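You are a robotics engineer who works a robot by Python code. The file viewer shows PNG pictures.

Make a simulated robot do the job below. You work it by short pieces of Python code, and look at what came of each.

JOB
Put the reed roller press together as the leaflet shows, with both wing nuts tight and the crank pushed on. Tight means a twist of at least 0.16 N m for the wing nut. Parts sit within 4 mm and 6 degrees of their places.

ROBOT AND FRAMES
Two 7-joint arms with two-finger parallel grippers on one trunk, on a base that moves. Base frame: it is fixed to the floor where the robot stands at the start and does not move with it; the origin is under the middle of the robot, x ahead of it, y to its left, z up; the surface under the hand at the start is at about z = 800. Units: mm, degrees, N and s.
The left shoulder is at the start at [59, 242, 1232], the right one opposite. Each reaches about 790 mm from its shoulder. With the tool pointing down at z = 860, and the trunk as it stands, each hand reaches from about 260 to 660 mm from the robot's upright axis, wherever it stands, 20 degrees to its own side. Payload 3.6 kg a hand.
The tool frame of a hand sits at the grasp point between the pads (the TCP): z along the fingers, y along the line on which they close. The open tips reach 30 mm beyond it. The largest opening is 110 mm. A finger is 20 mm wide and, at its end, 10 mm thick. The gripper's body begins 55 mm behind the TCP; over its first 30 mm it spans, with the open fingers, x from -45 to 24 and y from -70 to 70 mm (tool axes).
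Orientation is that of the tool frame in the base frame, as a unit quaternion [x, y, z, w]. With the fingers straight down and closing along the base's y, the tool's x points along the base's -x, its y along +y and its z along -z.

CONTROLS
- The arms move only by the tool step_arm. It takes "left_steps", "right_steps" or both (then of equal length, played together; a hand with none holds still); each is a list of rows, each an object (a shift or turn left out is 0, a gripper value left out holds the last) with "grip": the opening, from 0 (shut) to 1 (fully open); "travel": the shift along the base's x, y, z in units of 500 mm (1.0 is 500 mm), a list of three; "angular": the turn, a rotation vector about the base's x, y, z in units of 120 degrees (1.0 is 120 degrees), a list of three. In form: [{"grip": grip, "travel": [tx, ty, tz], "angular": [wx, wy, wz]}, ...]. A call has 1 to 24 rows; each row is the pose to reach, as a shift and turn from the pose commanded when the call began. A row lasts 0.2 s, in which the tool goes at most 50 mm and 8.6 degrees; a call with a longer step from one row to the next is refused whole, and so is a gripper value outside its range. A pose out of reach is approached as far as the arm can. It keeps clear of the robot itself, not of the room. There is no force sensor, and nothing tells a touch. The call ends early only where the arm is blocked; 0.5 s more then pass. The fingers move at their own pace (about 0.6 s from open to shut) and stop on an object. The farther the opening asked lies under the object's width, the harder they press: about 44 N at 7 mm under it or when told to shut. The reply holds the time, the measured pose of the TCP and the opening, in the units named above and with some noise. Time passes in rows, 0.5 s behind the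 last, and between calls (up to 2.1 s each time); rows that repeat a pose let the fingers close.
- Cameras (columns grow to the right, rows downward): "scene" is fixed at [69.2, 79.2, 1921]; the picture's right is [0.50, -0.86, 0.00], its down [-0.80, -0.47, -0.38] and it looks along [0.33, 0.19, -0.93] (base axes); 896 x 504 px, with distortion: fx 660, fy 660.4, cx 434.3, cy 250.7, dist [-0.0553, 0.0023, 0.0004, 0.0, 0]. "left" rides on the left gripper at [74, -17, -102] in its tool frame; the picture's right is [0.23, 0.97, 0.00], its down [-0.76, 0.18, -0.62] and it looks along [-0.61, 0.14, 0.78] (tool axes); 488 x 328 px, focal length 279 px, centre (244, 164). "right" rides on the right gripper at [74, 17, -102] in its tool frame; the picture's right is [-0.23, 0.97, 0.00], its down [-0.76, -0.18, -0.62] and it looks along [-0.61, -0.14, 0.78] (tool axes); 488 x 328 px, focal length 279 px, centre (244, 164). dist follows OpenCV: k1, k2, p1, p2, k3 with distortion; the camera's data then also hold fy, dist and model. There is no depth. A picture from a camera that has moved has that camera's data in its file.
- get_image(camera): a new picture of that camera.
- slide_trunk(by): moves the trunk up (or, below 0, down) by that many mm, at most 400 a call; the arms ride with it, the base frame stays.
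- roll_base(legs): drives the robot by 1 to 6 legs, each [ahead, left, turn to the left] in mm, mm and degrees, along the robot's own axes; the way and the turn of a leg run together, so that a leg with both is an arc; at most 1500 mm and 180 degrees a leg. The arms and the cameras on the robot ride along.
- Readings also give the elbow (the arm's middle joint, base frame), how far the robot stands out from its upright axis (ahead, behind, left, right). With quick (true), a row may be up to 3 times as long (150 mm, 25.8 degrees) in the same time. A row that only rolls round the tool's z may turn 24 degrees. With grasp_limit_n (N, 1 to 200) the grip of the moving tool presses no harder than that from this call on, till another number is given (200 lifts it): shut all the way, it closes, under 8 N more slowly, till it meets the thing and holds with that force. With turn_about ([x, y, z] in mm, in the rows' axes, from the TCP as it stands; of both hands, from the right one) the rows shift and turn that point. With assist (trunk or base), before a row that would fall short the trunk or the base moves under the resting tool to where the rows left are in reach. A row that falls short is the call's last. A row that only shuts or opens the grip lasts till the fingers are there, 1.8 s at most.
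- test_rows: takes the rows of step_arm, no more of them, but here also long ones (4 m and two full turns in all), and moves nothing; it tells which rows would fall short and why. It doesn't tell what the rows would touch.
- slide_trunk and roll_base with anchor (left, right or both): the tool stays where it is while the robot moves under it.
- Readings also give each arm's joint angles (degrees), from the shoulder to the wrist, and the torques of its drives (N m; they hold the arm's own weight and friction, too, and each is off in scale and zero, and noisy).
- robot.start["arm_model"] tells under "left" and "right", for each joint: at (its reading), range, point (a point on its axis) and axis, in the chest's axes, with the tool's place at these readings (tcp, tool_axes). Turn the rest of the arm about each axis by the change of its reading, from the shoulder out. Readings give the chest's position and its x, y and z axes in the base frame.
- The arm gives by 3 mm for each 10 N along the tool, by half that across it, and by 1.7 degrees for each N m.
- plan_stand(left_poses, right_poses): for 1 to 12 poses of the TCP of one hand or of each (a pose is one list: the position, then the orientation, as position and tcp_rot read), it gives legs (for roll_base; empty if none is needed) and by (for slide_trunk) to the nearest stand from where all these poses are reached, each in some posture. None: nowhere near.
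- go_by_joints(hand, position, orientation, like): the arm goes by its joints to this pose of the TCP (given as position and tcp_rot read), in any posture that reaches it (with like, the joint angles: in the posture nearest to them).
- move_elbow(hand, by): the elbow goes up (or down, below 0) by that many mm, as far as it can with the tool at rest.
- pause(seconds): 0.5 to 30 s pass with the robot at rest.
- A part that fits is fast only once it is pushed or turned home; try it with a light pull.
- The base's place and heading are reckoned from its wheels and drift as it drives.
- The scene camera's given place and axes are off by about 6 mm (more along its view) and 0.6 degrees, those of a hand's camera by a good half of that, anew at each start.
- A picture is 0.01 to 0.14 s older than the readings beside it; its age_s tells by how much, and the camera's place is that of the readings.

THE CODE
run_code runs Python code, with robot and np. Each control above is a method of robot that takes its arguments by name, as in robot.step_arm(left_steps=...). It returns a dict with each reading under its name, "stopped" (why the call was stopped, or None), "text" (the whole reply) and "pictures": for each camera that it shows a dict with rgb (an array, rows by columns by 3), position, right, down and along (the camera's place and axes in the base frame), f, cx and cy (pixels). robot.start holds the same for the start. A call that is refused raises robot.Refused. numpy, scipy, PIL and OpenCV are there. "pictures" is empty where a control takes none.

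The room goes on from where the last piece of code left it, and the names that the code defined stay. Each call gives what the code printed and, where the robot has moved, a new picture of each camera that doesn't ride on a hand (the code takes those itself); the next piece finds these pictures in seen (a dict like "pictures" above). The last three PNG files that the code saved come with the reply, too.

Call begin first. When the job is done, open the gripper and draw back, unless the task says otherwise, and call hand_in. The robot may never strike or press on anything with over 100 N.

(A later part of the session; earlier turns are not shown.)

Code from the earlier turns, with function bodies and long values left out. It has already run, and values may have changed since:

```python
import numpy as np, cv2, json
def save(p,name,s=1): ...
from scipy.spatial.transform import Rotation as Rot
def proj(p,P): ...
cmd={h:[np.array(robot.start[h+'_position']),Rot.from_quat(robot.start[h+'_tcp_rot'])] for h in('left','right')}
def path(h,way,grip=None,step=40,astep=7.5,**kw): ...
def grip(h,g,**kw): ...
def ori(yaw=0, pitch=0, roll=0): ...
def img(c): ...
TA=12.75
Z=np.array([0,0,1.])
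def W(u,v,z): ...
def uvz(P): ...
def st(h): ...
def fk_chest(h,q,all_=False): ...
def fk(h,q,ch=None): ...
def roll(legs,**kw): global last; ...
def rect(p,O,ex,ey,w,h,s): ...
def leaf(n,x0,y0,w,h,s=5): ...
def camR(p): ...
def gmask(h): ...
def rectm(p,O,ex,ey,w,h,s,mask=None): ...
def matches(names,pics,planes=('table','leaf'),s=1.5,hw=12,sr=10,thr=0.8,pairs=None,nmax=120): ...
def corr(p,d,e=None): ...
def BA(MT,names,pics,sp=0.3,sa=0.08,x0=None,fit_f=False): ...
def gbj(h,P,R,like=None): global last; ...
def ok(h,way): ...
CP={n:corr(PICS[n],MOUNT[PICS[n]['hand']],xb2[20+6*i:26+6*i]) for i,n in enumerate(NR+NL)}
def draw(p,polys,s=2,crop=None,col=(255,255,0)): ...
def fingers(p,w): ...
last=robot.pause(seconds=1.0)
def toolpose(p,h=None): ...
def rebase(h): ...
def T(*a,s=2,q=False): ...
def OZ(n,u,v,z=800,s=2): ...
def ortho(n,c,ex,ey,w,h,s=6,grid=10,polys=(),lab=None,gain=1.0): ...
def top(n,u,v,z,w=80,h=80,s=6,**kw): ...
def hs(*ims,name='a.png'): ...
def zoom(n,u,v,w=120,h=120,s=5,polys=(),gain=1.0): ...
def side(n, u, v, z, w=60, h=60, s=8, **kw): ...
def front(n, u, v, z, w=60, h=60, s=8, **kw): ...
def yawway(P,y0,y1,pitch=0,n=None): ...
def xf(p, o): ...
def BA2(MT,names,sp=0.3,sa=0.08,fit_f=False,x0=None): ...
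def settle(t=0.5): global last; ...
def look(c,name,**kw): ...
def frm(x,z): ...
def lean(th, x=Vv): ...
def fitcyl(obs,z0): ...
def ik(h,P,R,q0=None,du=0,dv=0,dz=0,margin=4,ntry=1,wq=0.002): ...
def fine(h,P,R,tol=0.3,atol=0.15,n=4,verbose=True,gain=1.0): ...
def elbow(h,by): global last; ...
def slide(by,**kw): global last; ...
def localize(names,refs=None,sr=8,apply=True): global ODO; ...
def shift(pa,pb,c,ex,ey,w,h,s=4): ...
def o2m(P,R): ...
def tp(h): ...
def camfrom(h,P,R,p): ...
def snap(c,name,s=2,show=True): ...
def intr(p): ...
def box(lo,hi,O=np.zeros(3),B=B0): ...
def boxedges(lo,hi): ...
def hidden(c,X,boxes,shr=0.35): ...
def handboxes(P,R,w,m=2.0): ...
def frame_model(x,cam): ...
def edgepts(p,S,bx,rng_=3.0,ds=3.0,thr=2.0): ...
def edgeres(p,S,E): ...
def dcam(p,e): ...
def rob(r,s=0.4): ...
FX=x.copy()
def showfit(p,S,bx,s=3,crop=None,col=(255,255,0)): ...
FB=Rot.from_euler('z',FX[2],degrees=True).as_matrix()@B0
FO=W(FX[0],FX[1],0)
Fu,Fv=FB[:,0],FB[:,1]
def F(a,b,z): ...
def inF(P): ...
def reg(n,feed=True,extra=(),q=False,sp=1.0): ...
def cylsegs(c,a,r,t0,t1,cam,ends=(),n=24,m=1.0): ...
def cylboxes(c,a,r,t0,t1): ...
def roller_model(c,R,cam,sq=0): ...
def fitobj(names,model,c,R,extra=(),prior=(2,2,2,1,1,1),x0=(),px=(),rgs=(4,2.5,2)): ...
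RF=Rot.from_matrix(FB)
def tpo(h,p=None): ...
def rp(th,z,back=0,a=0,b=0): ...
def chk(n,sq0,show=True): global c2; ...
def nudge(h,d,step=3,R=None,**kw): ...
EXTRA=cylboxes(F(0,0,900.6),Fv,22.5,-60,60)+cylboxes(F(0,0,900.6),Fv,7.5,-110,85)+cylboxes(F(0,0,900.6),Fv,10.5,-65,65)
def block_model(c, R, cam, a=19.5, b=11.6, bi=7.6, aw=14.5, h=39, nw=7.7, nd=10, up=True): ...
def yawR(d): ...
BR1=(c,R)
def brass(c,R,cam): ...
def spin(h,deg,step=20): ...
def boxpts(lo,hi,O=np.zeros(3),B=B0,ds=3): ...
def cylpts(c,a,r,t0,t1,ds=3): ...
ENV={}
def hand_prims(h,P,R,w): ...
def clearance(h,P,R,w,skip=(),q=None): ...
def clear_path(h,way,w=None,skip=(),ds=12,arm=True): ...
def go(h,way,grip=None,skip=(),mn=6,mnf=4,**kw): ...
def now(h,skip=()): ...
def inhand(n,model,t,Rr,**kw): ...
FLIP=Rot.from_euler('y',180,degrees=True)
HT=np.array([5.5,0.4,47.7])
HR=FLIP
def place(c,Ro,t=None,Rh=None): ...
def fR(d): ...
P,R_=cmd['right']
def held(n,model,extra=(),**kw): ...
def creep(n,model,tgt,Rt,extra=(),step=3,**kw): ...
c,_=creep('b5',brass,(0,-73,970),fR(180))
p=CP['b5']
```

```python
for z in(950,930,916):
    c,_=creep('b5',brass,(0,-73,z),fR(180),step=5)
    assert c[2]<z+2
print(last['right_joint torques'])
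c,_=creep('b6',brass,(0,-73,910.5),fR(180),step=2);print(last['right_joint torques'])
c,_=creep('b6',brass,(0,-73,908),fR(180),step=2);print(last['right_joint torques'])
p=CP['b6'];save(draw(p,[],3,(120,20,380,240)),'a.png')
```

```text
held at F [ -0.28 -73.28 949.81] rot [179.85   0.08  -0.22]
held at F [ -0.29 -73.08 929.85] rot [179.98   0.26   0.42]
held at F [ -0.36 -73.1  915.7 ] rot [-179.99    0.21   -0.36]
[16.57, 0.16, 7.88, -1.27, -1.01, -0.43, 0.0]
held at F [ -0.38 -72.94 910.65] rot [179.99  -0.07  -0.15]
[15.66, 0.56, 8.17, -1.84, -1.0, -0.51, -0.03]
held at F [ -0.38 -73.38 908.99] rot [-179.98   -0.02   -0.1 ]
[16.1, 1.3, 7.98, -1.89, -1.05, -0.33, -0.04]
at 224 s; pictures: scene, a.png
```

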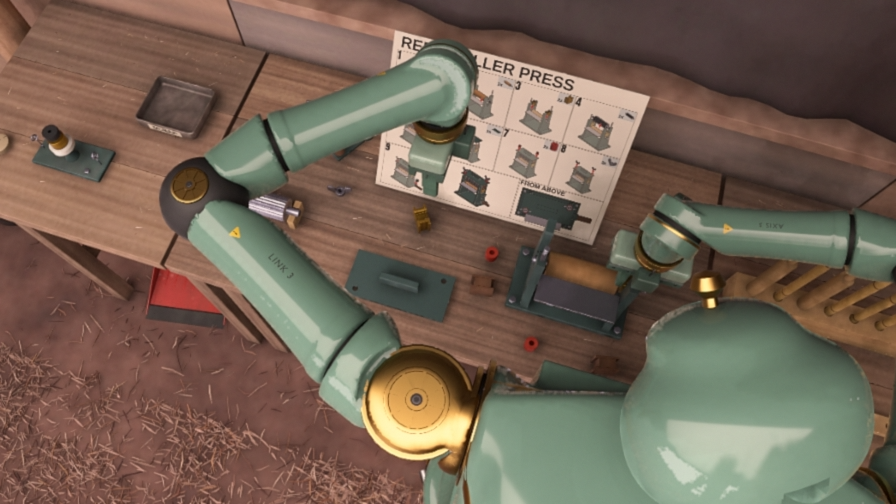

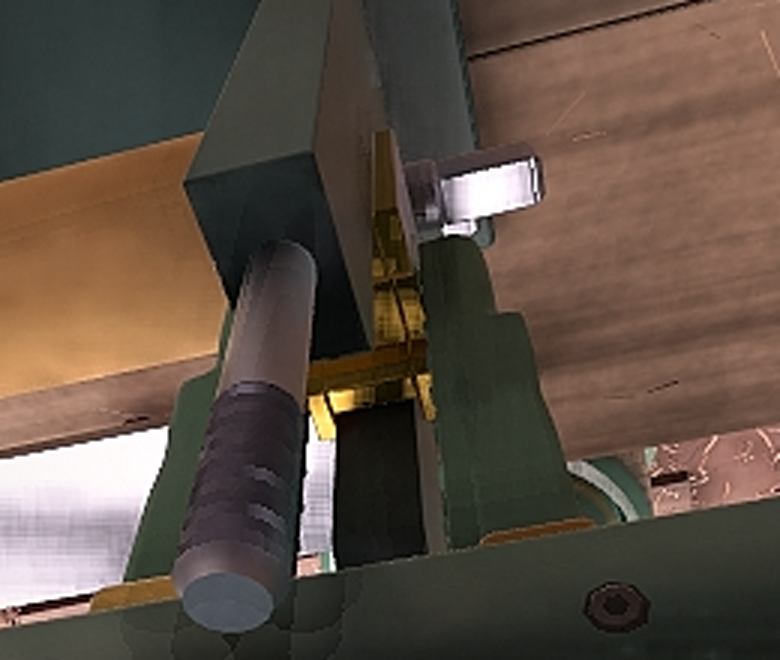

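```python
nudge('right',[0,0,-0.8],verbose=False)
grip('right',34/110)
P,R_=cmd['right'];path('right',[(P+Z*30,None)],step=8);go('right',[(P+Z*100,None)])
go('right',[(F(10,-110,1050),ori(TA-230,5))],grip=0.8)
look('right','b7',show=False);reg('b7',extra=brass(F(0,-73,908.5),RF,np.zeros(3))[1])
c,R,_=fitobj(['b7'],brass,F(0,-73,908.5),RF,prior=(.5,.5,2,.5,.5,.5))
save(draw(CP['b7'],[],4,(150,20,380,200)),'a.png')
```

```text
right t 225.5 uvz [ 513.3  -148.86  955.5 ] err [ 3.91 -1.04 -0.39] rerr [ 0.5  -0.5  -0.16] w 33.4 q [93.2, 11.1, -111.4, 101.8, -120.0, 81.3, 69.6]
right t 226.7 uvz [ 513.01 -148.79  985.3 ] err [ 3.62 -0.98 -0.59] rerr [ 0.5  -0.5  -0.16] w 33.4 q [96.4, 11.9, -109.5, 103.7, -117.7, 83.8, 68.6]
  closest ('fing', (9.6, 'cheeks', 0))
right t 227.7 uvz [ 513.89 -148.99 1057.4 ] err [ 4.49 -1.18  1.51] rerr [ 0.5  -0.5  -0.16] w 33.4 q [104.2, 13.4, -104.3, 106.5, -111.4, 89.9, 65.3]
CLEARANCE {'body': (79.9, 'studR', 10), 'back': (109.9, 'studR', 10), 'fing': (1.3, 'studR', 9), 'cam': (92.0, 'rack', 10), 'wrist': (128.5, 'studR', 7), 'arm': (97.4, 'rack', 10)}
Traceback (most recent call last):
  File "code66", line 5, in <module>
    go('right',[(F(10,-110,1050),ori(TA-230,5))],grip=0.8)
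    ~~^^^^^^^^^^^^^^^^^^^^^^^^^^^^^^^^^^^^^^^^^^^^^^^^^^^^
  File "code59", line 66, in go
    if bad: print('CLEARANCE',cl);raise RuntimeError('too close')
                                  ^^^^^^^^^^^^^^^^^^^^^^^^^^^^^^^
RuntimeError: too close
at 228 s; pictures: scene
```

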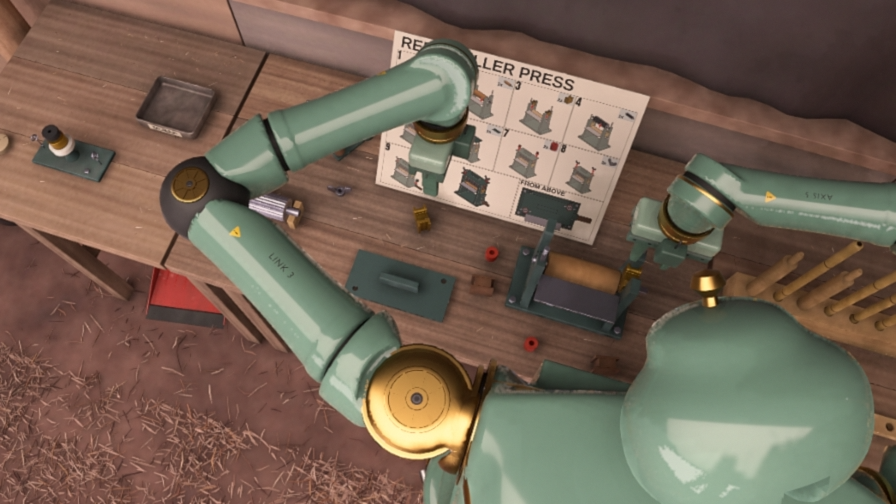

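```python
go('right',[(F(0,-73,1075),None),(F(0,-105,1070),ori(TA-235,3))],grip=0.8)
look('right','b7',show=False);reg('b7',extra=brass(F(0,-73,908.5),RF,np.zeros(3))[1])
c,R,_=fitobj(['b7'],brass,F(0,-73,908.5),RF,prior=(.5,.5,2,.5,.5,.5))
ENV['brassR']=boxpts([-20,-84.5,908],[20,-61.5,946],FO,FB);EXTRA+=brass(F(0,-73,908.5),RF,np.zeros(3))[1]
yb=BR1[1].as_euler('zyx',degrees=True)[0];Rg=ori(yb,0);Pg=BR1[0]+Z*49-Rg.apply([5,0,0])
rebase('left')
go('left',[(W(520,200,1050),ori(TA-30,0)),(W(540,210,960),Rg),(Pg+Z*40,Rg)],grip=0.42,step=25)
look('left','b8',show=False)
c,R,_=fitobj(['b8'],brass,*BR1,prior=(2,2,.3,.05,.05,2));print(uvz(c),R.as_euler('zyx',degrees=True)[0]-TA)
hs(draw(CP['b7'],[],4,(170,20,340,180)),showfit(CP['b8'],*fitobj.m(CP['b8']),4,(140,20,340,180)))
```

```text
closest ('fing', (14.2, 'studR', 12))
right t 230.0 uvz [ 519.91 -180.39 1069.4 ] err [ 4.76 -0.45 -0.6 ] rerr [-0.14 -0.51 -0.36] w 88.0 q [100.6, 21.4, -98.7, 109.5, -114.4, 95.5, 113.9]
reg b7 [-0.97 -0.08  0.25 -0.    0.02 -0.01] sd [0.26 0.33 0.46] n 102 med 0.19 tcp F [   2.36 -105.66 1069.46]
fit ['b7'] F [  0.1  -72.55 908.72] d [0.1  0.45 0.22 0.53 0.07 0.03] sd [0.24 0.37 0.87 0.38 0.4  0.39] n 66 med 0.28
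left t 235.3 uvz [572.8  216.93 890.9 ] err [ 2.07 -2.23  0.93] rerr [ 0.13 -0.09  0.04] w 46.2 q [77.7, 59.7, -102.2, 93.9, 99.7, -75.5, 90.3]
fit ['b8'] F [ 48.77 291.32 801.04] d [-0.74 -0.41  0.07  0.    0.    0.55] sd [0.11 0.1  0.26 0.05 0.05 0.2 ] n 138 med 0.24
[565.72 216.16 801.04] 31.9106436283732
at 236 s; pictures: scene, a.png
```

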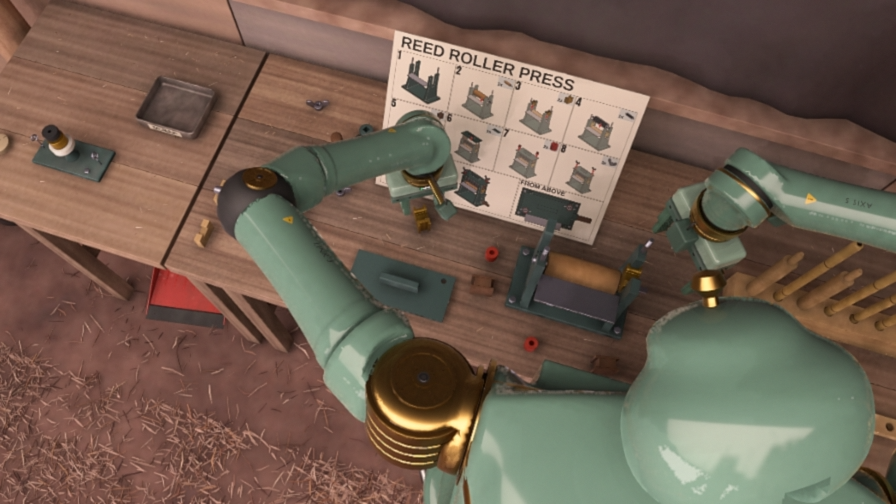

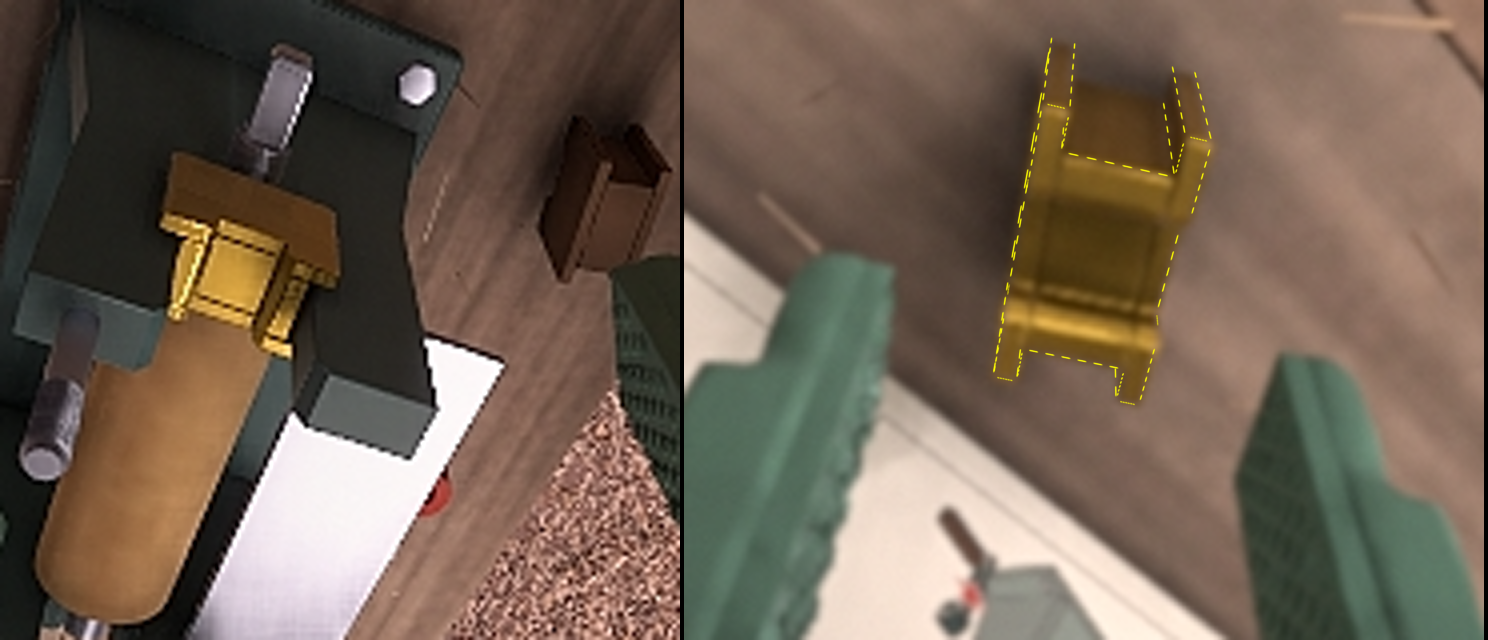

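```python
def held(h,n,model,extra=(),**kw):
    p=look(h,n,show=False);c=p['tcp']+p['R'].apply(HT);Ro=p['R']*HR;bx=model(c,Ro,p['position'])[1]
    p=reg(n,extra=list(bx)+list(extra),**kw);c=p['tcp']+p['R'].apply(HT);Ro=p['R']*HR
    print('held at F',inF(c),'rot',(RF.inv()*Ro).as_euler('zyx',degrees=True));return inF(c),Ro
def creep(h,n,model,tgt,Rt,extra=(),step=3,**kw):
    rebase(h);P,R=place(F(*tgt),Rt);path(h,[(P,R)],step=step,verbose=False);return held(h,n,model,extra,q=True,**kw)
rebase('left')
yb=R.as_euler('zyx',degrees=True)[0];Rg=ori(yb,0);Pg=c+Z*(49)-Rg.apply([5,0,0])
go('left',[(Pg+Z*22,Rg),(Pg,Rg)],step=10)
fine('left',Pg,Rg,tol=1.0,atol=0.5,n=1)
grip('left',0.0);del ENV['brass1']
P,R_=cmd['left'];go('left',[(P+Z*40,None)],step=10)
look('left','b9',show=False)
HT,_=inhand('b9',brass,[5,0,48.5],FLIP,prior=(1.5,1.5,1.5,.3,1.0,.5));HR=FLIP
go('right',[(F(0,-140,1110),ori(TA-260,3))])
go('left',[(W(540,190,1000),Rg),(W(525,100,1100),ori(TA,0)),place(F(0,73,1050),fR(0)),place(F(0,73,992),fR(0))],step=25)
held('left','b10',brass);now('left')
p=CP['b10'];hs(showfit(CP['b9'],*fitobj.m(CP['b9']),3,(170,40,320,240)),showfit(p,*frame_model(FX,p['position']),3,(90,0,400,220)))
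```

```text
closest ('fing', (11.6, 'brass1', 2))
left t 237.1 uvz [572.9  219.17 848.1 ] err [ 2.94  0.37 -1.94] rerr [0.09 0.13 0.01] w 46.2 q [72.4, 56.1, -102.3, 87.8, 96.6, -69.8, 87.5]
fine left [(2.35, 0.22), (1.27, 0.18)] at [570.48 219.88 850.46] err [0.52 1.08 0.42] [-0.01  0.17  0.05]
left t 238.4 uvz [571.57 220.08 851.4 ] err [1.09 0.21 0.94] rerr [ 0.08  0.07 -0.04] w 22.4 q [72.6, 56.5, -102.2, 88.1, 96.8, -70.1, 87.4]
left t 239.7 uvz [571.32 222.19 890.  ] err [ 0.85  2.31 -0.46] rerr [ 0.08  0.07 -0.04] w 22.4 q [78.7, 60.0, -103.4, 93.8, 100.4, -75.2, 90.1]
fit ['b9'] F [ 48.02 293.89 840.04] d [-0.01 -0.17 -1.2  -0.1  -0.09 -0.01] sd [0.26 0.19 0.4  0.21 0.34 0.22] n 114 med 0.33
in hand [ 5.09 -0.14 49.7 ] [ 0.13 -0.02  0.01]
right t 241.4 uvz [ 516.61 -214.91 1110.  ] err [1.61 0.03 0.  ] rerr [ 0.38 -0.03 -0.23] w 88.0 q [103.2, 28.7, -93.7, 114.8, -113.8, 101.3, 134.7]
left t 245.7 uvz [ 521.78    0.05 1042.  ] err [0.73 1.87 0.3 ] rerr [-0.24 -0.09 -0.32] w 22.4 q [98.3, 39.6, -101.1, 119.0, 117.2, -96.8, 108.1]
reg b10 [ 1.58 -0.25  0.13 -0.   -0.02 -0.01] sd [0.3  0.21 0.91] n 53 med 0.24 tcp F [   4.91   74.93 1043.08]
held at F [  0.02  74.7  993.36] rot [-0.26 -0.23 -0.14]
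{'body': (72.3, 'studL'), 'back': (102.0, 'studL'), 'fing': (22.7, 'studL'), 'cam': (104.4, 'studL'), 'wrist': (119.8, 'studL'), 'arm': (159.1, 'studL')} [ 441.13  274.82 1279.1 ]
at 246 s; pictures: scene, a.png
```

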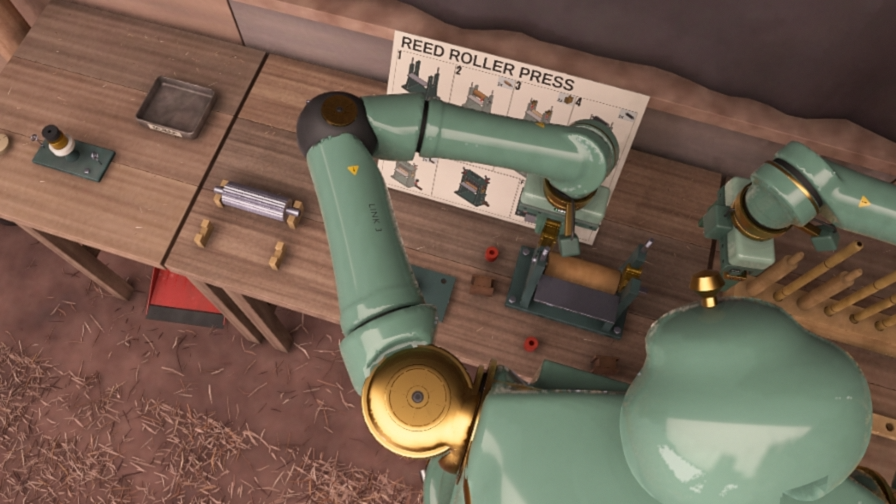

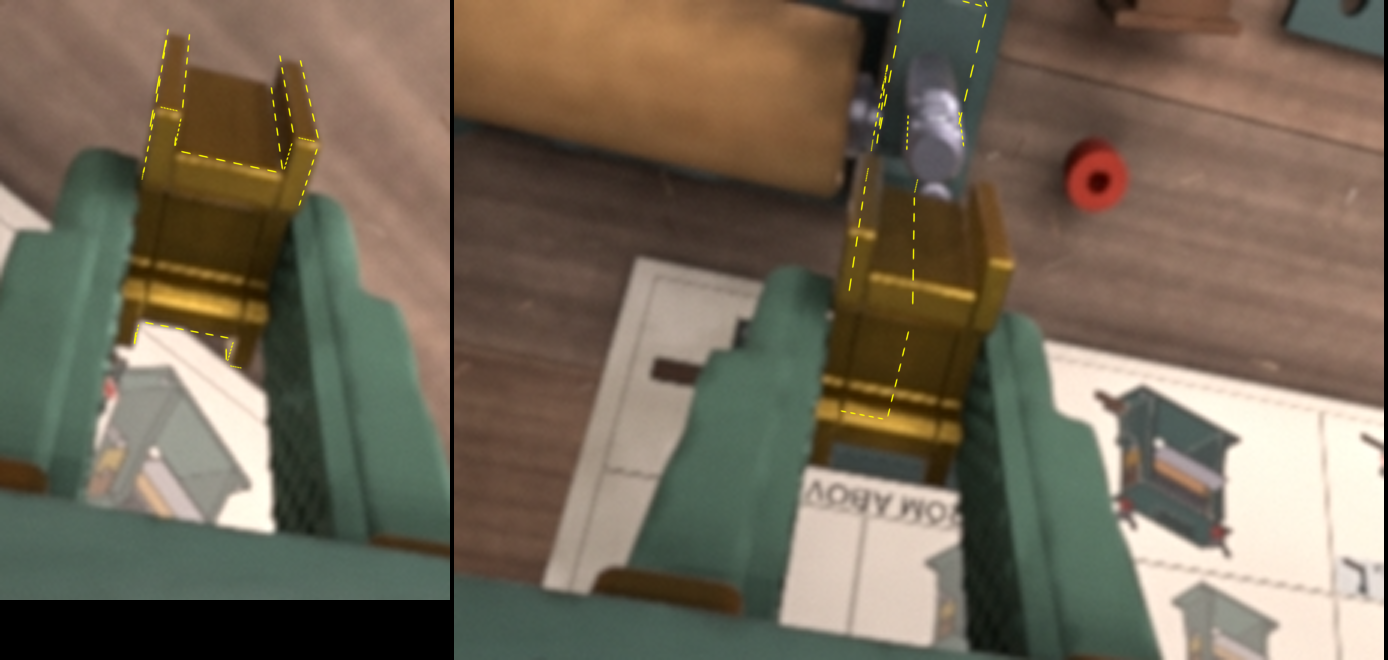

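```python
creep('left','b10',brass,(0,73,986),fR(0))
go('right',[(F(10,-70,1075),ori(TA-270,25))])
def observe(n,model,h='left',**kw):
    Pl,Rl=tp(h);c=Pl+Rl.apply(HT);Ro=Rl*HR;hb=handboxes(Pl,Rl,last[h+'_gripper_width'],m=1)
    p=look('right' if h=='left' else 'left',n,show=False);reg(n,extra=hb+model(c,Ro,p['position'])[1])
    print('pred',inF(c));return fitobj([n],model,c,Ro,extra=hb,**kw)
c,R,_=observe('b11',brass,prior=(1.5,.5,1.5,.3,.3,.3))
p=CP['b11'];u,v=proj(p,c)[0].astype(int);cr=(u-50,max(0,v-50),u+50,v+50)
hs(draw(p,[],6,cr),showfit(p,*fitobj.m(p),6,cr))
```

```text
held at F [ -0.53  71.61 984.64] rot [ 0.28 -0.15 -0.14]
right t 248.8 uvz [ 526.84 -145.66 1073.9 ] err [ 1.53 -0.68 -1.1 ] rerr [-0.03 -0.17  0.02] w 88.0 q [86.2, 28.4, -84.3, 113.1, -117.5, 82.5, 150.2]
reg b11 [ 0.04  0.55  0.43 -0.   -0.01  0.02] sd [0.24 0.24 0.41] n 172 med 0.17 tcp F [   9.86  -70.51 1075.06]
pred [ -0.45  71.53 984.5 ]
fit ['b11'] F [ -0.59  71.89 986.17] d [-0.15  0.37  1.67 -0.02 -0.07  0.03] sd [0.17 0.48 0.4  0.3  0.27 0.29] n 57 med 0.21
at 249 s; pictures: scene, a.png
```

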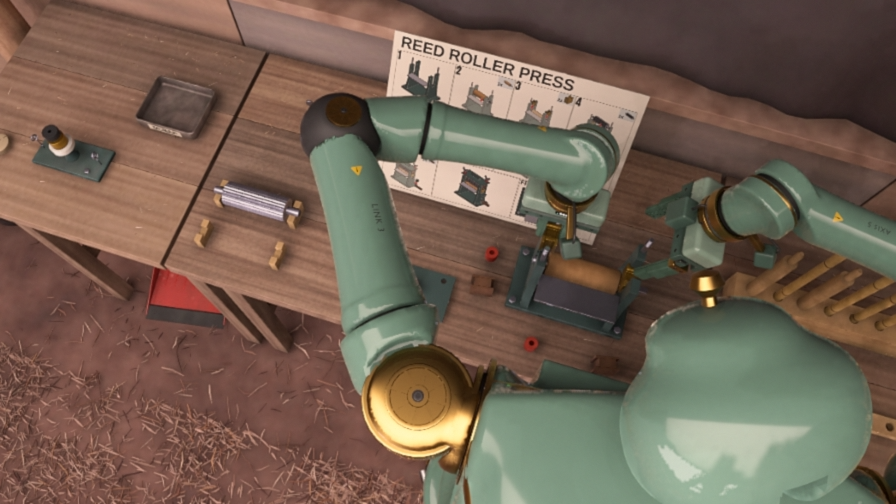

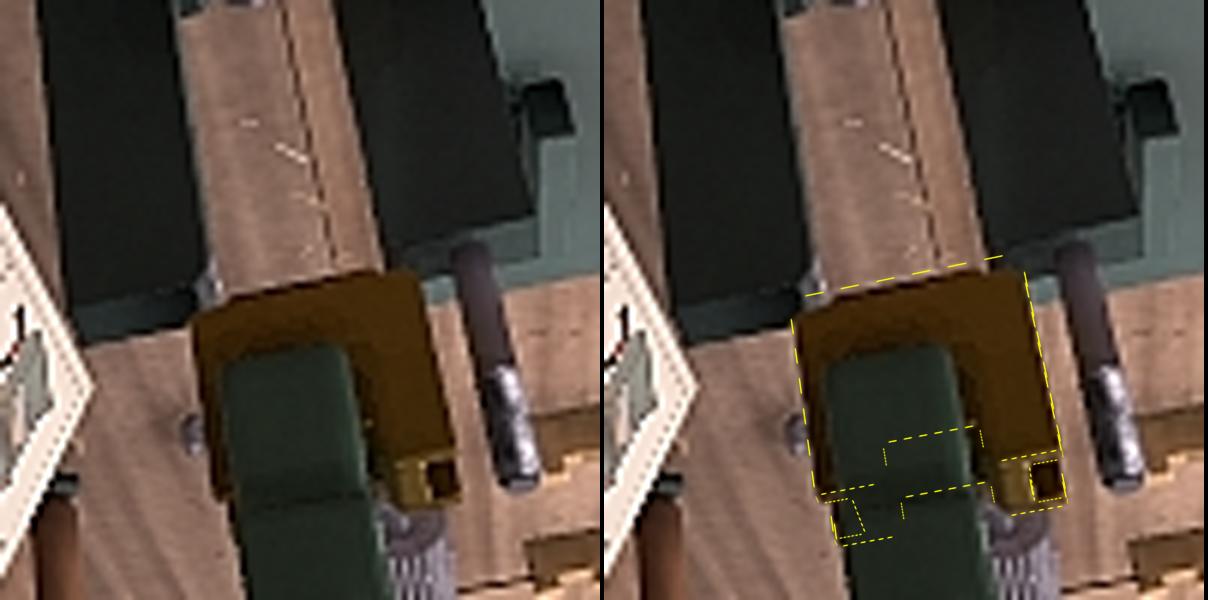

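```python
c,_=creep('left','b10',brass,(0,73,982),fR(0))
if abs(c[1]-73)>0.9 or abs(c[0])>1.2: c,_=creep('left','b10',brass,(0,73,981),fR(0))
assert abs(c[1]-73)<1.3
for z in(975,968):
    c,_=creep('left','b10',brass,(0,73,z),fR(0));assert c[2]<z+2
c,R,_=observe('b11',brass,prior=(1.5,.5,1.5,.3,.3,.3))
p=CP['b11'];u,v=proj(p,c)[0].astype(int);cr=(u-50,max(0,v-50),u+50,v+50)
hs(draw(p,[],5,cr),draw(CP['b10'],[],3,(170,0,320,170)))
```

```text
held at F [ -0.36  72.78 982.42] rot [-0.24  0.52  0.15]
held at F [ -0.65  73.51 977.24] rot [ 0.27 -0.07 -0.17]
Traceback (most recent call last):
  File "code70", line 6, in <module>
    c,_=creep('left','b10',brass,(0,73,z),fR(0));assert c[2]<z+2
                                                        ^^^^^^^^
AssertionError
at 252 s; pictures: scene
```

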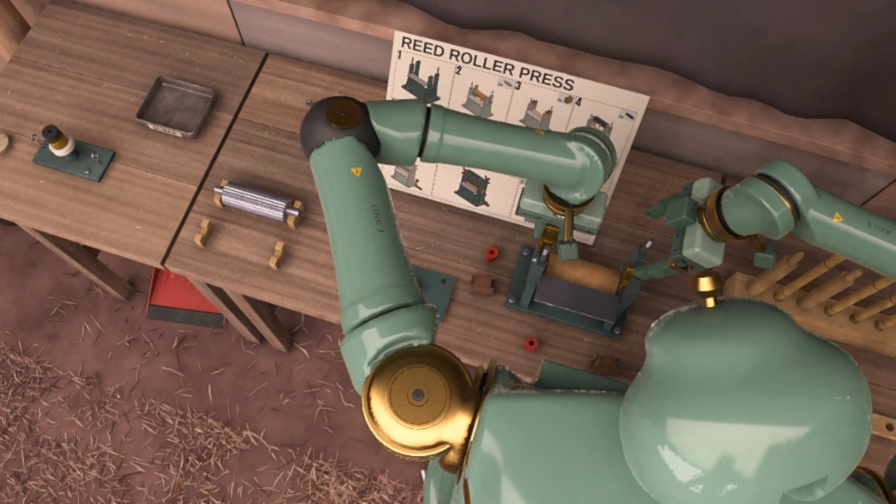

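```python
print(last['left_joint torques']);st('left')
c,R,_=observe('b11',brass,prior=(1.5,.5,1.5,.5,.5,.5))
p=CP['b11'];u,v=proj(p,c)[0].astype(int);cr=(u-50,max(0,v-50),u+50,v+50)
hs(draw(p,[],6,cr),draw(CP['b10'],[],4,(170,0,320,150)))
```

```text
[13.26, 0.76, 6.43, -0.05, 0.06, 0.26, 0.04]
left t 251.7 uvz [ 521.84   -1.5  1026.4 ] err [ 1.49 -0.36 -0.55] rerr [ 0.04 -0.06 -0.09] w 22.4 q [96.2, 39.1, -101.8, 118.4, 114.6, -95.5, 108.2]
reg b11 [ 0.05  0.08  0.3  -0.01 -0.03  0.02] sd [0.24 0.24 0.41] n 171 med 0.19 tcp F [   9.72  -70.65 1075.3 ]
pred [ -0.67  73.52 977.24]
fit ['b11'] F [ -0.73  73.77 979.48] d [-0.05  0.25  2.24 -0.12 -0.03 -0.05] sd [0.21 0.47 0.39 0.49 0.4  0.44] n 62 med 0.13
at 252 s; pictures: scene, a.png
```

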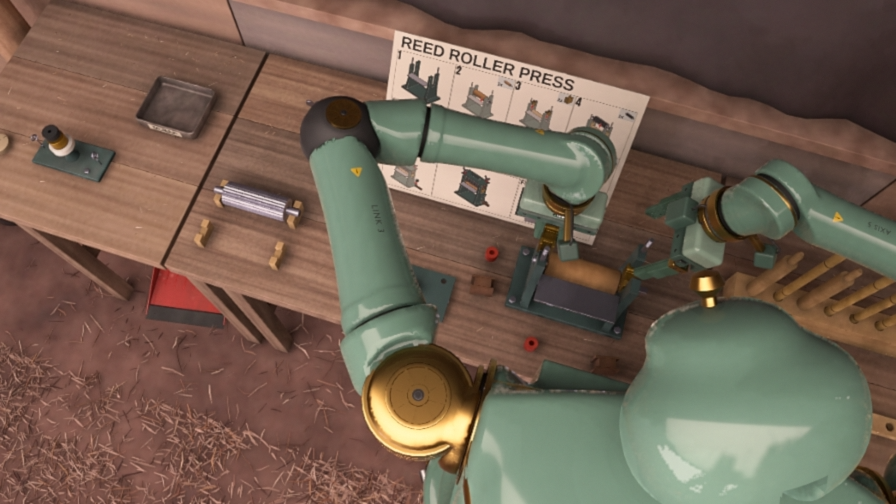

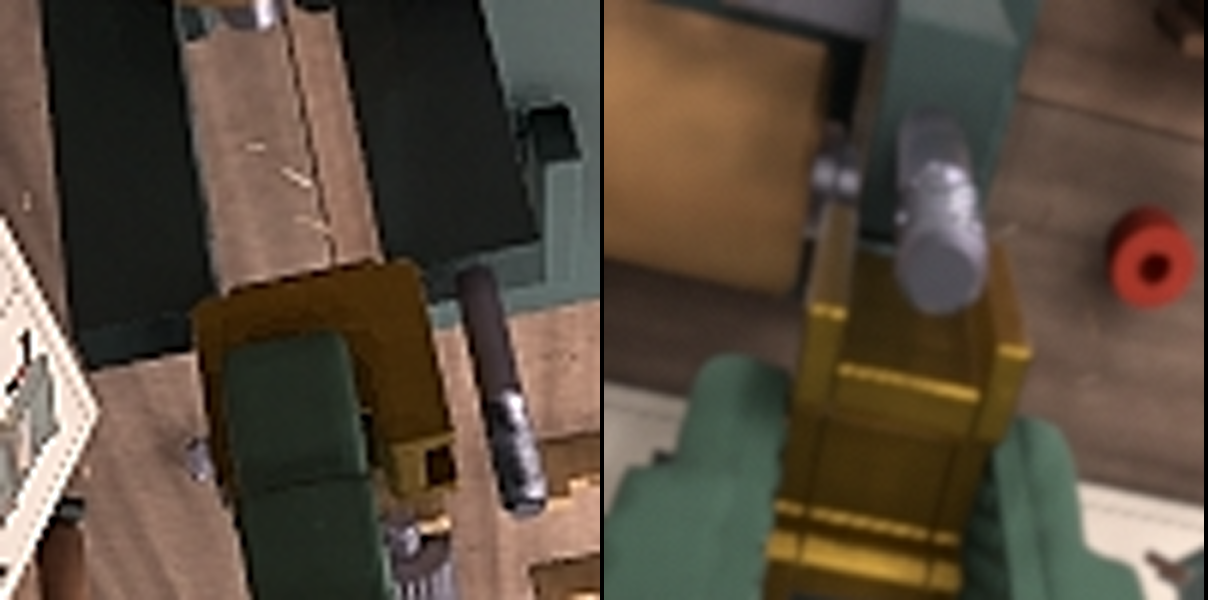

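```python
HT=np.array([5.1,-0.1,48.0])
c,_=creep('left','b10',brass,(0,72.7,975),fR(0),step=2);print(last['left_joint torques'])
c,_=creep('left','b10',brass,(0,72.9,c[2]-6),fR(0),step=2);print(last['left_joint torques'])
c,R,_=observe('b11',brass,prior=(1.5,.5,1.5,.5,.5,.5))
p=CP['b11'];u,v=proj(p,c)[0].astype(int);cr=(u-50,max(0,v-50),u+50,v+50)
hs(draw(p,[],5,cr),draw(CP['b10'],[],3,(170,0,320,150)))
```

```text
held at F [  0.47  72.4  973.4 ] rot [ 0.17 -0.2  -0.04]
[14.49, 1.55, 7.11, -0.13, -0.07, 0.14, 0.03]
held at F [ -0.36  73.1  967.05] rot [-0.26 -0.15 -0.09]
[14.08, 1.37, 7.07, -0.04, 0.0, 0.13, 0.03]
reg b11 [ 0.08 -0.01  0.04 -0.01 -0.03  0.02] sd [0.23 0.23 0.41] n 156 med 0.14 tcp F [   9.84  -70.66 1075.3 ]
pred [ -0.4   73.12 967.05]
fit ['b11'] F [ -0.31  73.11 967.79] d [ 0.09 -0.01  0.74 -0.09 -0.   -0.04] sd [0.21 0.47 0.42 0.49 0.4  0.44] n 66 med 0.21
at 256 s; pictures: scene, a.png
```

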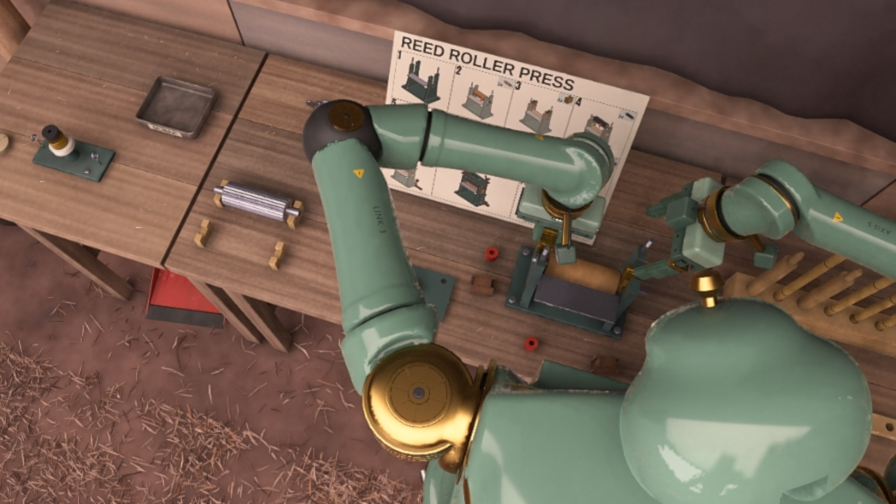

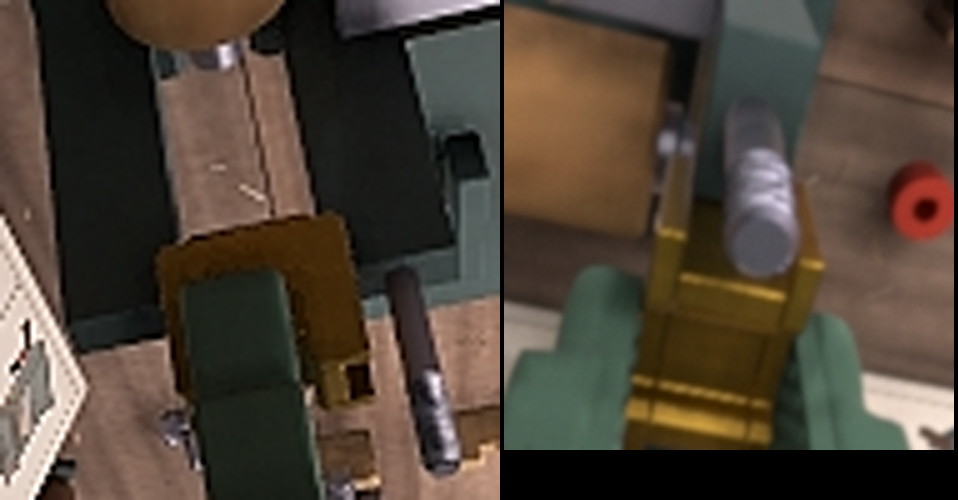

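```python
HT=np.array([5.1,-0.1,47.5])
print(clear_path('left',[place(F(0,73,908.2),fR(0))]))
for z in(948,930,916,911):
    c,_=creep('left','b10',brass,(0,73,z),fR(0),step=5 if z>912 else 2)
    assert c[2]<z+3
c,_=creep('left','b10',brass,(0,73,908),fR(0),step=2);print(last['left_joint torques'])
grip('left',34/110)
P,R_=cmd['left'];path('left',[(P+Z*30,None)],step=8);go('left',[(P+Z*130,None)])
look('right','b12',show=False);reg('b12',extra=brass(F(0,73,908.5),RF,np.zeros(3))[1])
c,R,_=fitobj(['b12'],brass,F(0,73,908.5),RF,prior=(.5,.5,2,.5,.5,.5))
save(draw(CP['b12'],[],4,(170,0,360,190)),'a.png')
```

```text
{'body': (7.0, 'studL', 3), 'back': (14.7, 'studL', 4), 'fing': (3.3, 'lower', 4), 'cam': (29.7, 'studL', 4), 'wrist': (35.6, 'studL', 4), 'arm': (73.6, 'studL', 4)}
held at F [  0.01  73.08 949.25] rot [0.02 0.1  0.18]
held at F [  0.03  73.01 928.04] rot [-0.    0.09  0.16]
held at F [  0.17  72.46 914.93] rot [-0.02 -0.04 -0.38]
held at F [  0.34  72.72 911.07] rot [-0.04 -0.08 -0.38]
held at F [ -0.07  72.6  910.5 ] rot [0.01 0.03 0.04]
[12.59, 1.97, 5.28, 0.13, -0.14, -0.14, 0.03]
left t 263.2 uvz [521.97  -4.1  957.  ] err [ 0.95 -1.8  -0.99] rerr [ 0.07 -0.45 -0.11] w 33.5 q [86.9, 37.4, -104.2, 114.4, 102.4, -90.3, 105.9]
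left t 264.5 uvz [521.06  -2.66 986.4 ] err [ 0.04 -0.36 -1.59] rerr [ 0.06 -0.56 -0.22] w 33.5 q [89.4, 38.2, -102.3, 116.3, 106.7, -93.4, 107.3]
  closest ('fing', (9.5, 'cheeks', 0))
left t 265.6 uvz [ 523.23   -0.79 1087.1 ] err [ 2.21  1.51 -0.89] rerr [ 0.06 -0.56 -0.22] w 33.5 q [103.9, 39.5, -99.6, 119.2, 125.1, -100.4, 109.4]
reg b12 [-0.19  0.65  0.54  0.   -0.03  0.02] sd [0.24 0.23 0.4 ] n 146 med 0.16 tcp F [   9.66  -70.73 1075.27]
fit ['b12'] F [ -0.17  72.96 909.58] d [-0.17 -0.04  1.08  0.12 -0.01  0.03] sd [0.21 0.48 0.49 0.46 0.39 0.45] n 56 med 0.14
at 266 s; pictures: scene, a.png
```

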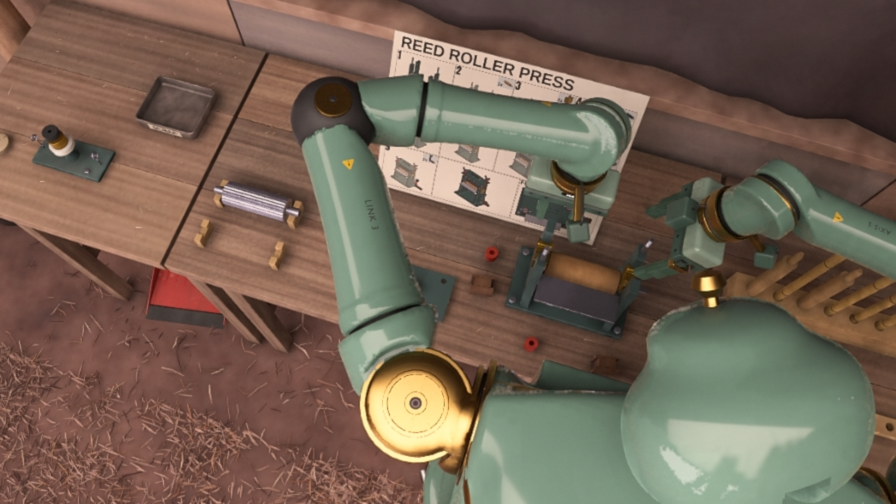

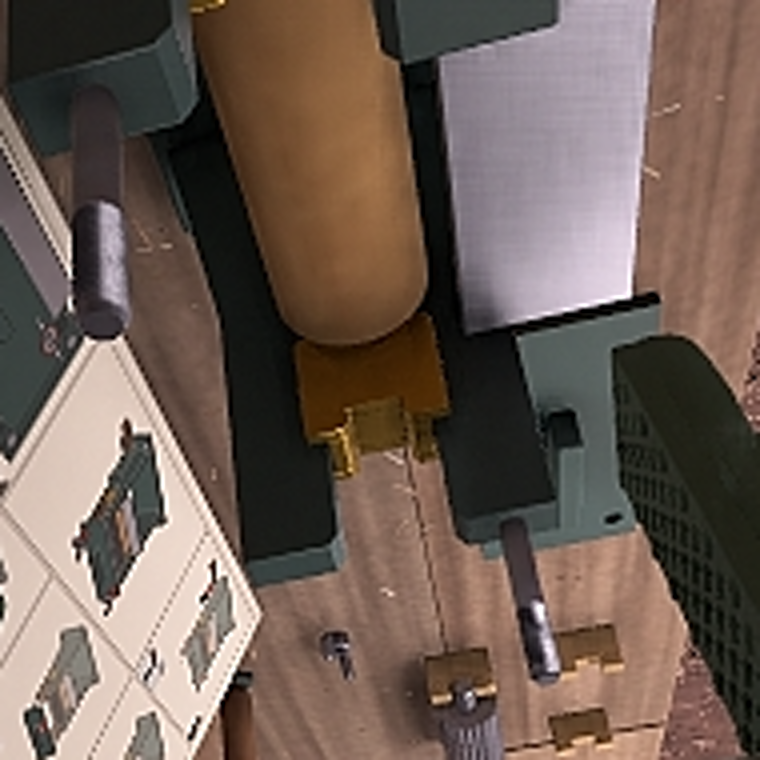

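```python
ENV['brassL']=boxpts([-20,61.5,908],[20,84.5,947],FO,FB);EXTRA+=brass(F(0,73,909),RF,np.zeros(3))[1]
go('right',[(F(0,-140,1110),ori(TA-270,10))])
rebase('left')
go('left',[(W(510,200,1080),ori(TA,0)),(W(500,400,1000),ori(TA,0)),(W(500,465,920),ori(TA,0))],grip=1.0)
look('left','u1',show=False)
go('left',[(W(500,555,920),ori(TA,0,10))]);look('left','u2',show=False)
go('left',[(W(508,525,930),ori(TA-90,0))]);look('left','u3',show=False)
save(np.vstack([top(n,508,515,828.5,200,60,5,grid=10) for n in('u1','u2','u3')]),'a.png')
```

```text
right t 266.9 uvz [ 517.75 -213.02 1107.  ] err [ 2.76  1.92 -3.  ] rerr [ 0.21  0.09 -0.03] w 88.0 q [97.5, 32.9, -88.8, 116.9, -115.2, 97.4, 144.6]
left t 270.3 uvz [500.17 464.16 919.8 ] err [ 0.17 -0.84 -0.2 ] rerr [ 0.01  0.11 -0.01] w 109.8 q [78.3, 81.0, -102.2, 74.4, 115.8, -73.2, 12.7]
left t 271.7 uvz [501.56 554.58 918.3 ] err [ 1.56 -0.42 -1.7 ] rerr [-0.16  0.27  0.18] w 109.8 q [79.0, 75.8, -106.4, 55.6, 114.1, -68.9, 0.5]
left t 275.2 uvz [507.82 523.33 929.8 ] err [-0.18 -1.67 -0.2 ] rerr [-0.04 -0.32 -0.09] w 109.8 q [74.4, 75.9, -96.9, 54.9, 123.8, -77.1, -91.9]
at 276 s; pictures: scene, a.png
```

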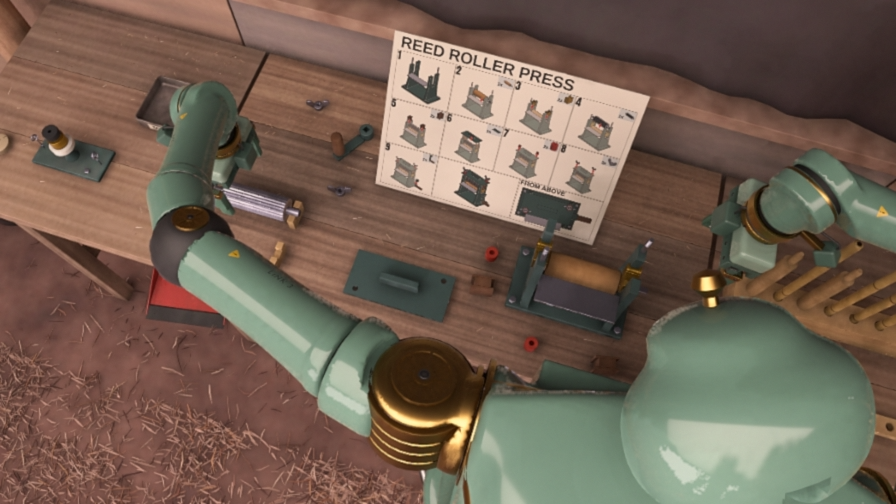

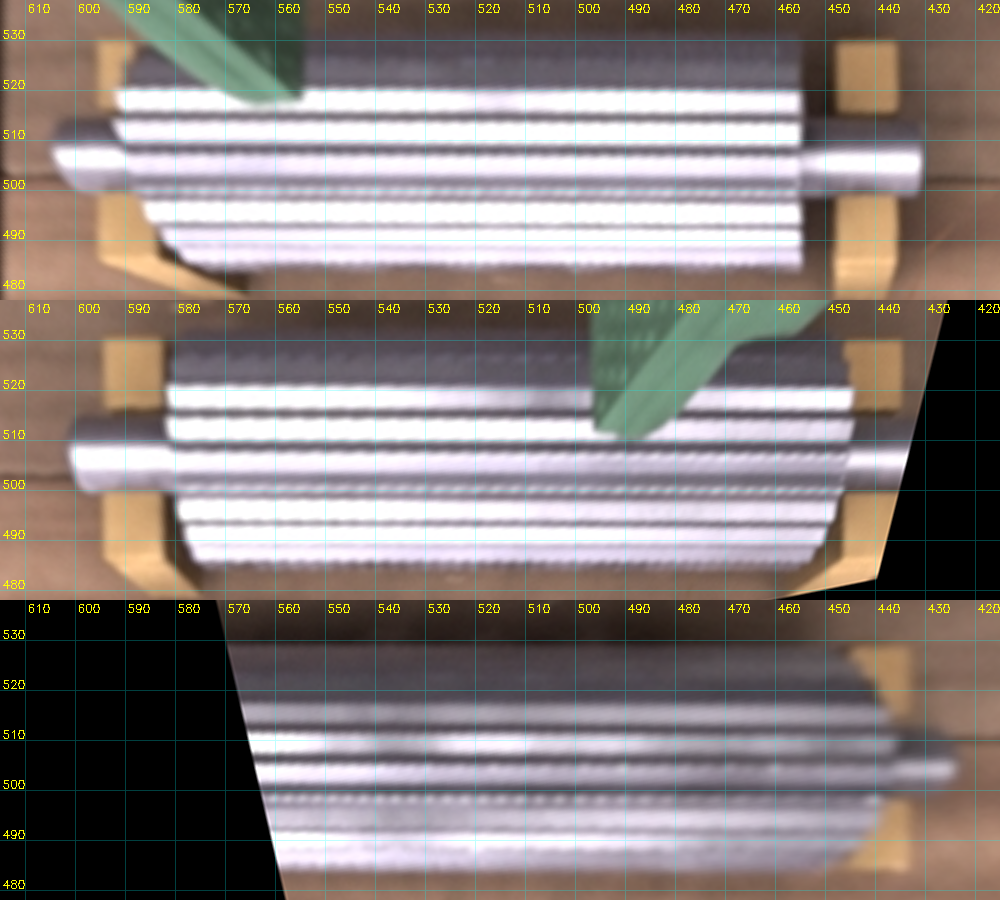

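```python
rebase('left')
Pg=W(506.7,515.3,848.5);Rg=lean(0)
go('left',[(Pg+Z*45,Rg)],grip=62/110)
fine('left',Pg+Z*30,Rg,tol=1,atol=0.4,n=1)
go('left',[(Pg,Rg)],step=10)
fine('left',Pg,Rg,tol=0.8,atol=0.4,n=1)
grip('left',0.0);del ENV['ribbed']
Pq,Rq=tp('left');print(uvz(Pq),last['left_joint torques'])
P,R_=cmd['left'];go('left',[(P+Z*15,None)],step=5);go('left',[(P+Z*70,None)],step=15)
look('left','u4');print(last['left_joint torques'])
```

```text
left t 276.5 uvz [509.3  515.82 893.2 ] err [ 2.6   0.52 -0.3 ] rerr [0.25 0.05 0.16] w 61.6 q [69.2, 72.5, -97.2, 52.2, 123.9, -71.3, -93.9]
fine left [(15.16, 0.25), (0.77, 0.23)] at [506.86 515.14 877.77] err [ 0.16 -0.16 -0.73] [ 0.2  -0.01  0.11]
  closest ('fing', (6.5, 'ribbed', 1))
left t 278.4 uvz [510.74 514.47 848.2 ] err [ 4.04 -0.83 -0.3 ] rerr [ 0.09  0.07 -0.32] w 61.6 q [62.0, 65.8, -95.4, 41.7, 127.5, -66.9, -101.3]
fine left [(1.81, 0.3), (0.8, 0.24)] at [506.11 515.19 847.96] err [-0.59 -0.11 -0.54] [-0.21  0.05 -0.11]
left t 280.1 uvz [509.88 515.69 846.6 ] err [ 3.77  0.49 -1.36] rerr [-0.04 -0.1  -0.05] w 42.9 q [61.6, 65.8, -95.0, 41.2, 128.2, -67.2, -101.8]
[506.4  515.42 847.87] [8.66, 11.21, 2.98, -3.46, -0.16, -0.27, 0.02]
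left t 281.3 uvz [507.21 517.01 862.4 ] err [ 1.09  1.81 -0.56] rerr [-0.11 -0.01  0.11] w 42.9 q [63.7, 68.6, -94.9, 45.5, 126.3, -68.7, -98.9]
left t 282.5 uvz [508.39 515.41 917.7 ] err [ 2.27  0.22 -0.26] rerr [-0.11 -0.01  0.11] w 42.9 q [72.5, 75.3, -96.6, 55.6, 123.3, -75.5, -91.3]
[10.99, 8.57, 6.25, -2.12, -0.05, 0.09, -0.01]
at 283 s; pictures: scene, u4.png
```

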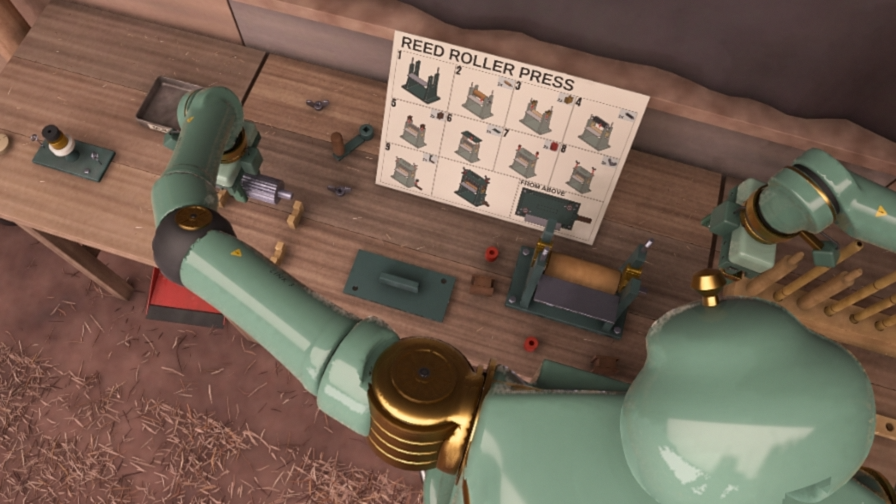

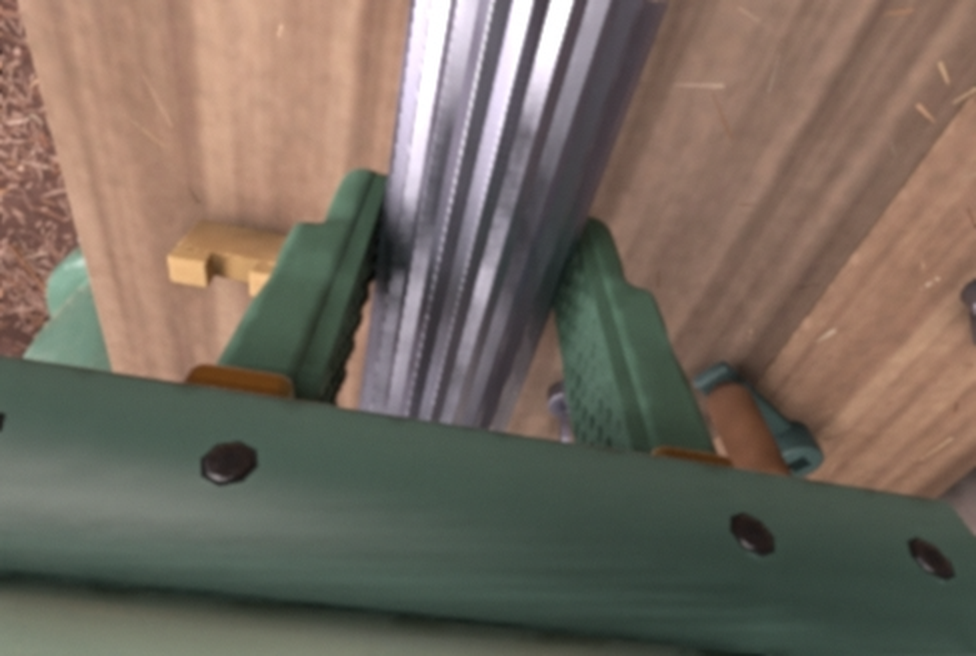

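```python
def ribbed(c,R,cam):
    a=R.apply([0,1,0]);S=[];bx=[]
    for r,t0,t1,ends in((22,-60,60,((-60,21.7),(60,21.7))),(7,-84,-60,((-84,6.7),(-60.2,7))),(7,60,84,((84,6.7),))):
        S+=cylsegs(c,a,r,t0,t1,cam,ends);bx+=cylboxes(c,a,r,t0,t1)
    return np.array(S),bx
HT=np.array([0,0,19.5]);HR=lean(0,Fv).inv()*RF
go('left',[(W(510,450,1050),None),(W(515,250,1110),None),place(F(0,0,1085),RF)],step=35)
fine('left',*place(F(0,0,1050),RF),n=1,tol=1)
go('left',[place(F(0,0,1000),RF)],step=12)
go('right',[(F(0,-120,1060),ori(TA-270,8))])
c,R,_=observe('u5',ribbed,prior=(2,2,2,.5,.01,.5))
p=CP['u5'];u,v=proj(p,c-Fv*65)[0].astype(int);cr=(u-70,max(0,v-60),u+70,v+60)
hs(draw(p,[],5,cr),showfit(p,*fitobj.m(p),5,cr))
```

```text
left t 287.7 uvz [ 516.7   -73.14 1105.2 ] err [1.07 1.8  0.7 ] rerr [-0.32  0.04  0.26] w 42.9 q [101.5, 27.0, -93.8, 113.8, 128.4, -104.8, 29.3]
fine left [(35.94, 0.45), (3.0, 0.51)] at [ 517.41  -76.86 1068.03] err [ 1.78 -1.92 -1.47] [ 0.27  0.27 -0.34]
left t 290.4 uvz [ 515.22  -75.16 1020.  ] err [-0.41 -0.22  0.5 ] rerr [ 0.05 -0.25  0.26] w 42.9 q [90.4, 26.0, -97.7, 112.7, 113.2, -99.5, 27.8]
right t 291.3 uvz [ 517.61 -192.79 1057.8 ] err [ 2.53  2.15 -2.2 ] rerr [0.13 0.47 0.14] w 88.0 q [92.5, 27.7, -93.1, 113.9, -120.9, 94.6, 148.0]
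reg u5 [-0.15  0.17  0.7   0.01 -0.01  0.01] sd [0.28 0.34 0.39] n 105 med 0.13 tcp F [   0.54 -118.07 1058.74]
pred [  -1.67   -0.02 1000.31]
fit ['u5'] F [  -2.14    1.29 1000.1 ] d [-0.47  1.3  -0.21  0.05  0.    0.16] sd [0.29 0.52 0.68 0.36 0.01 0.26] n 113 med 0.25
at 292 s; pictures: scene, a.png
```

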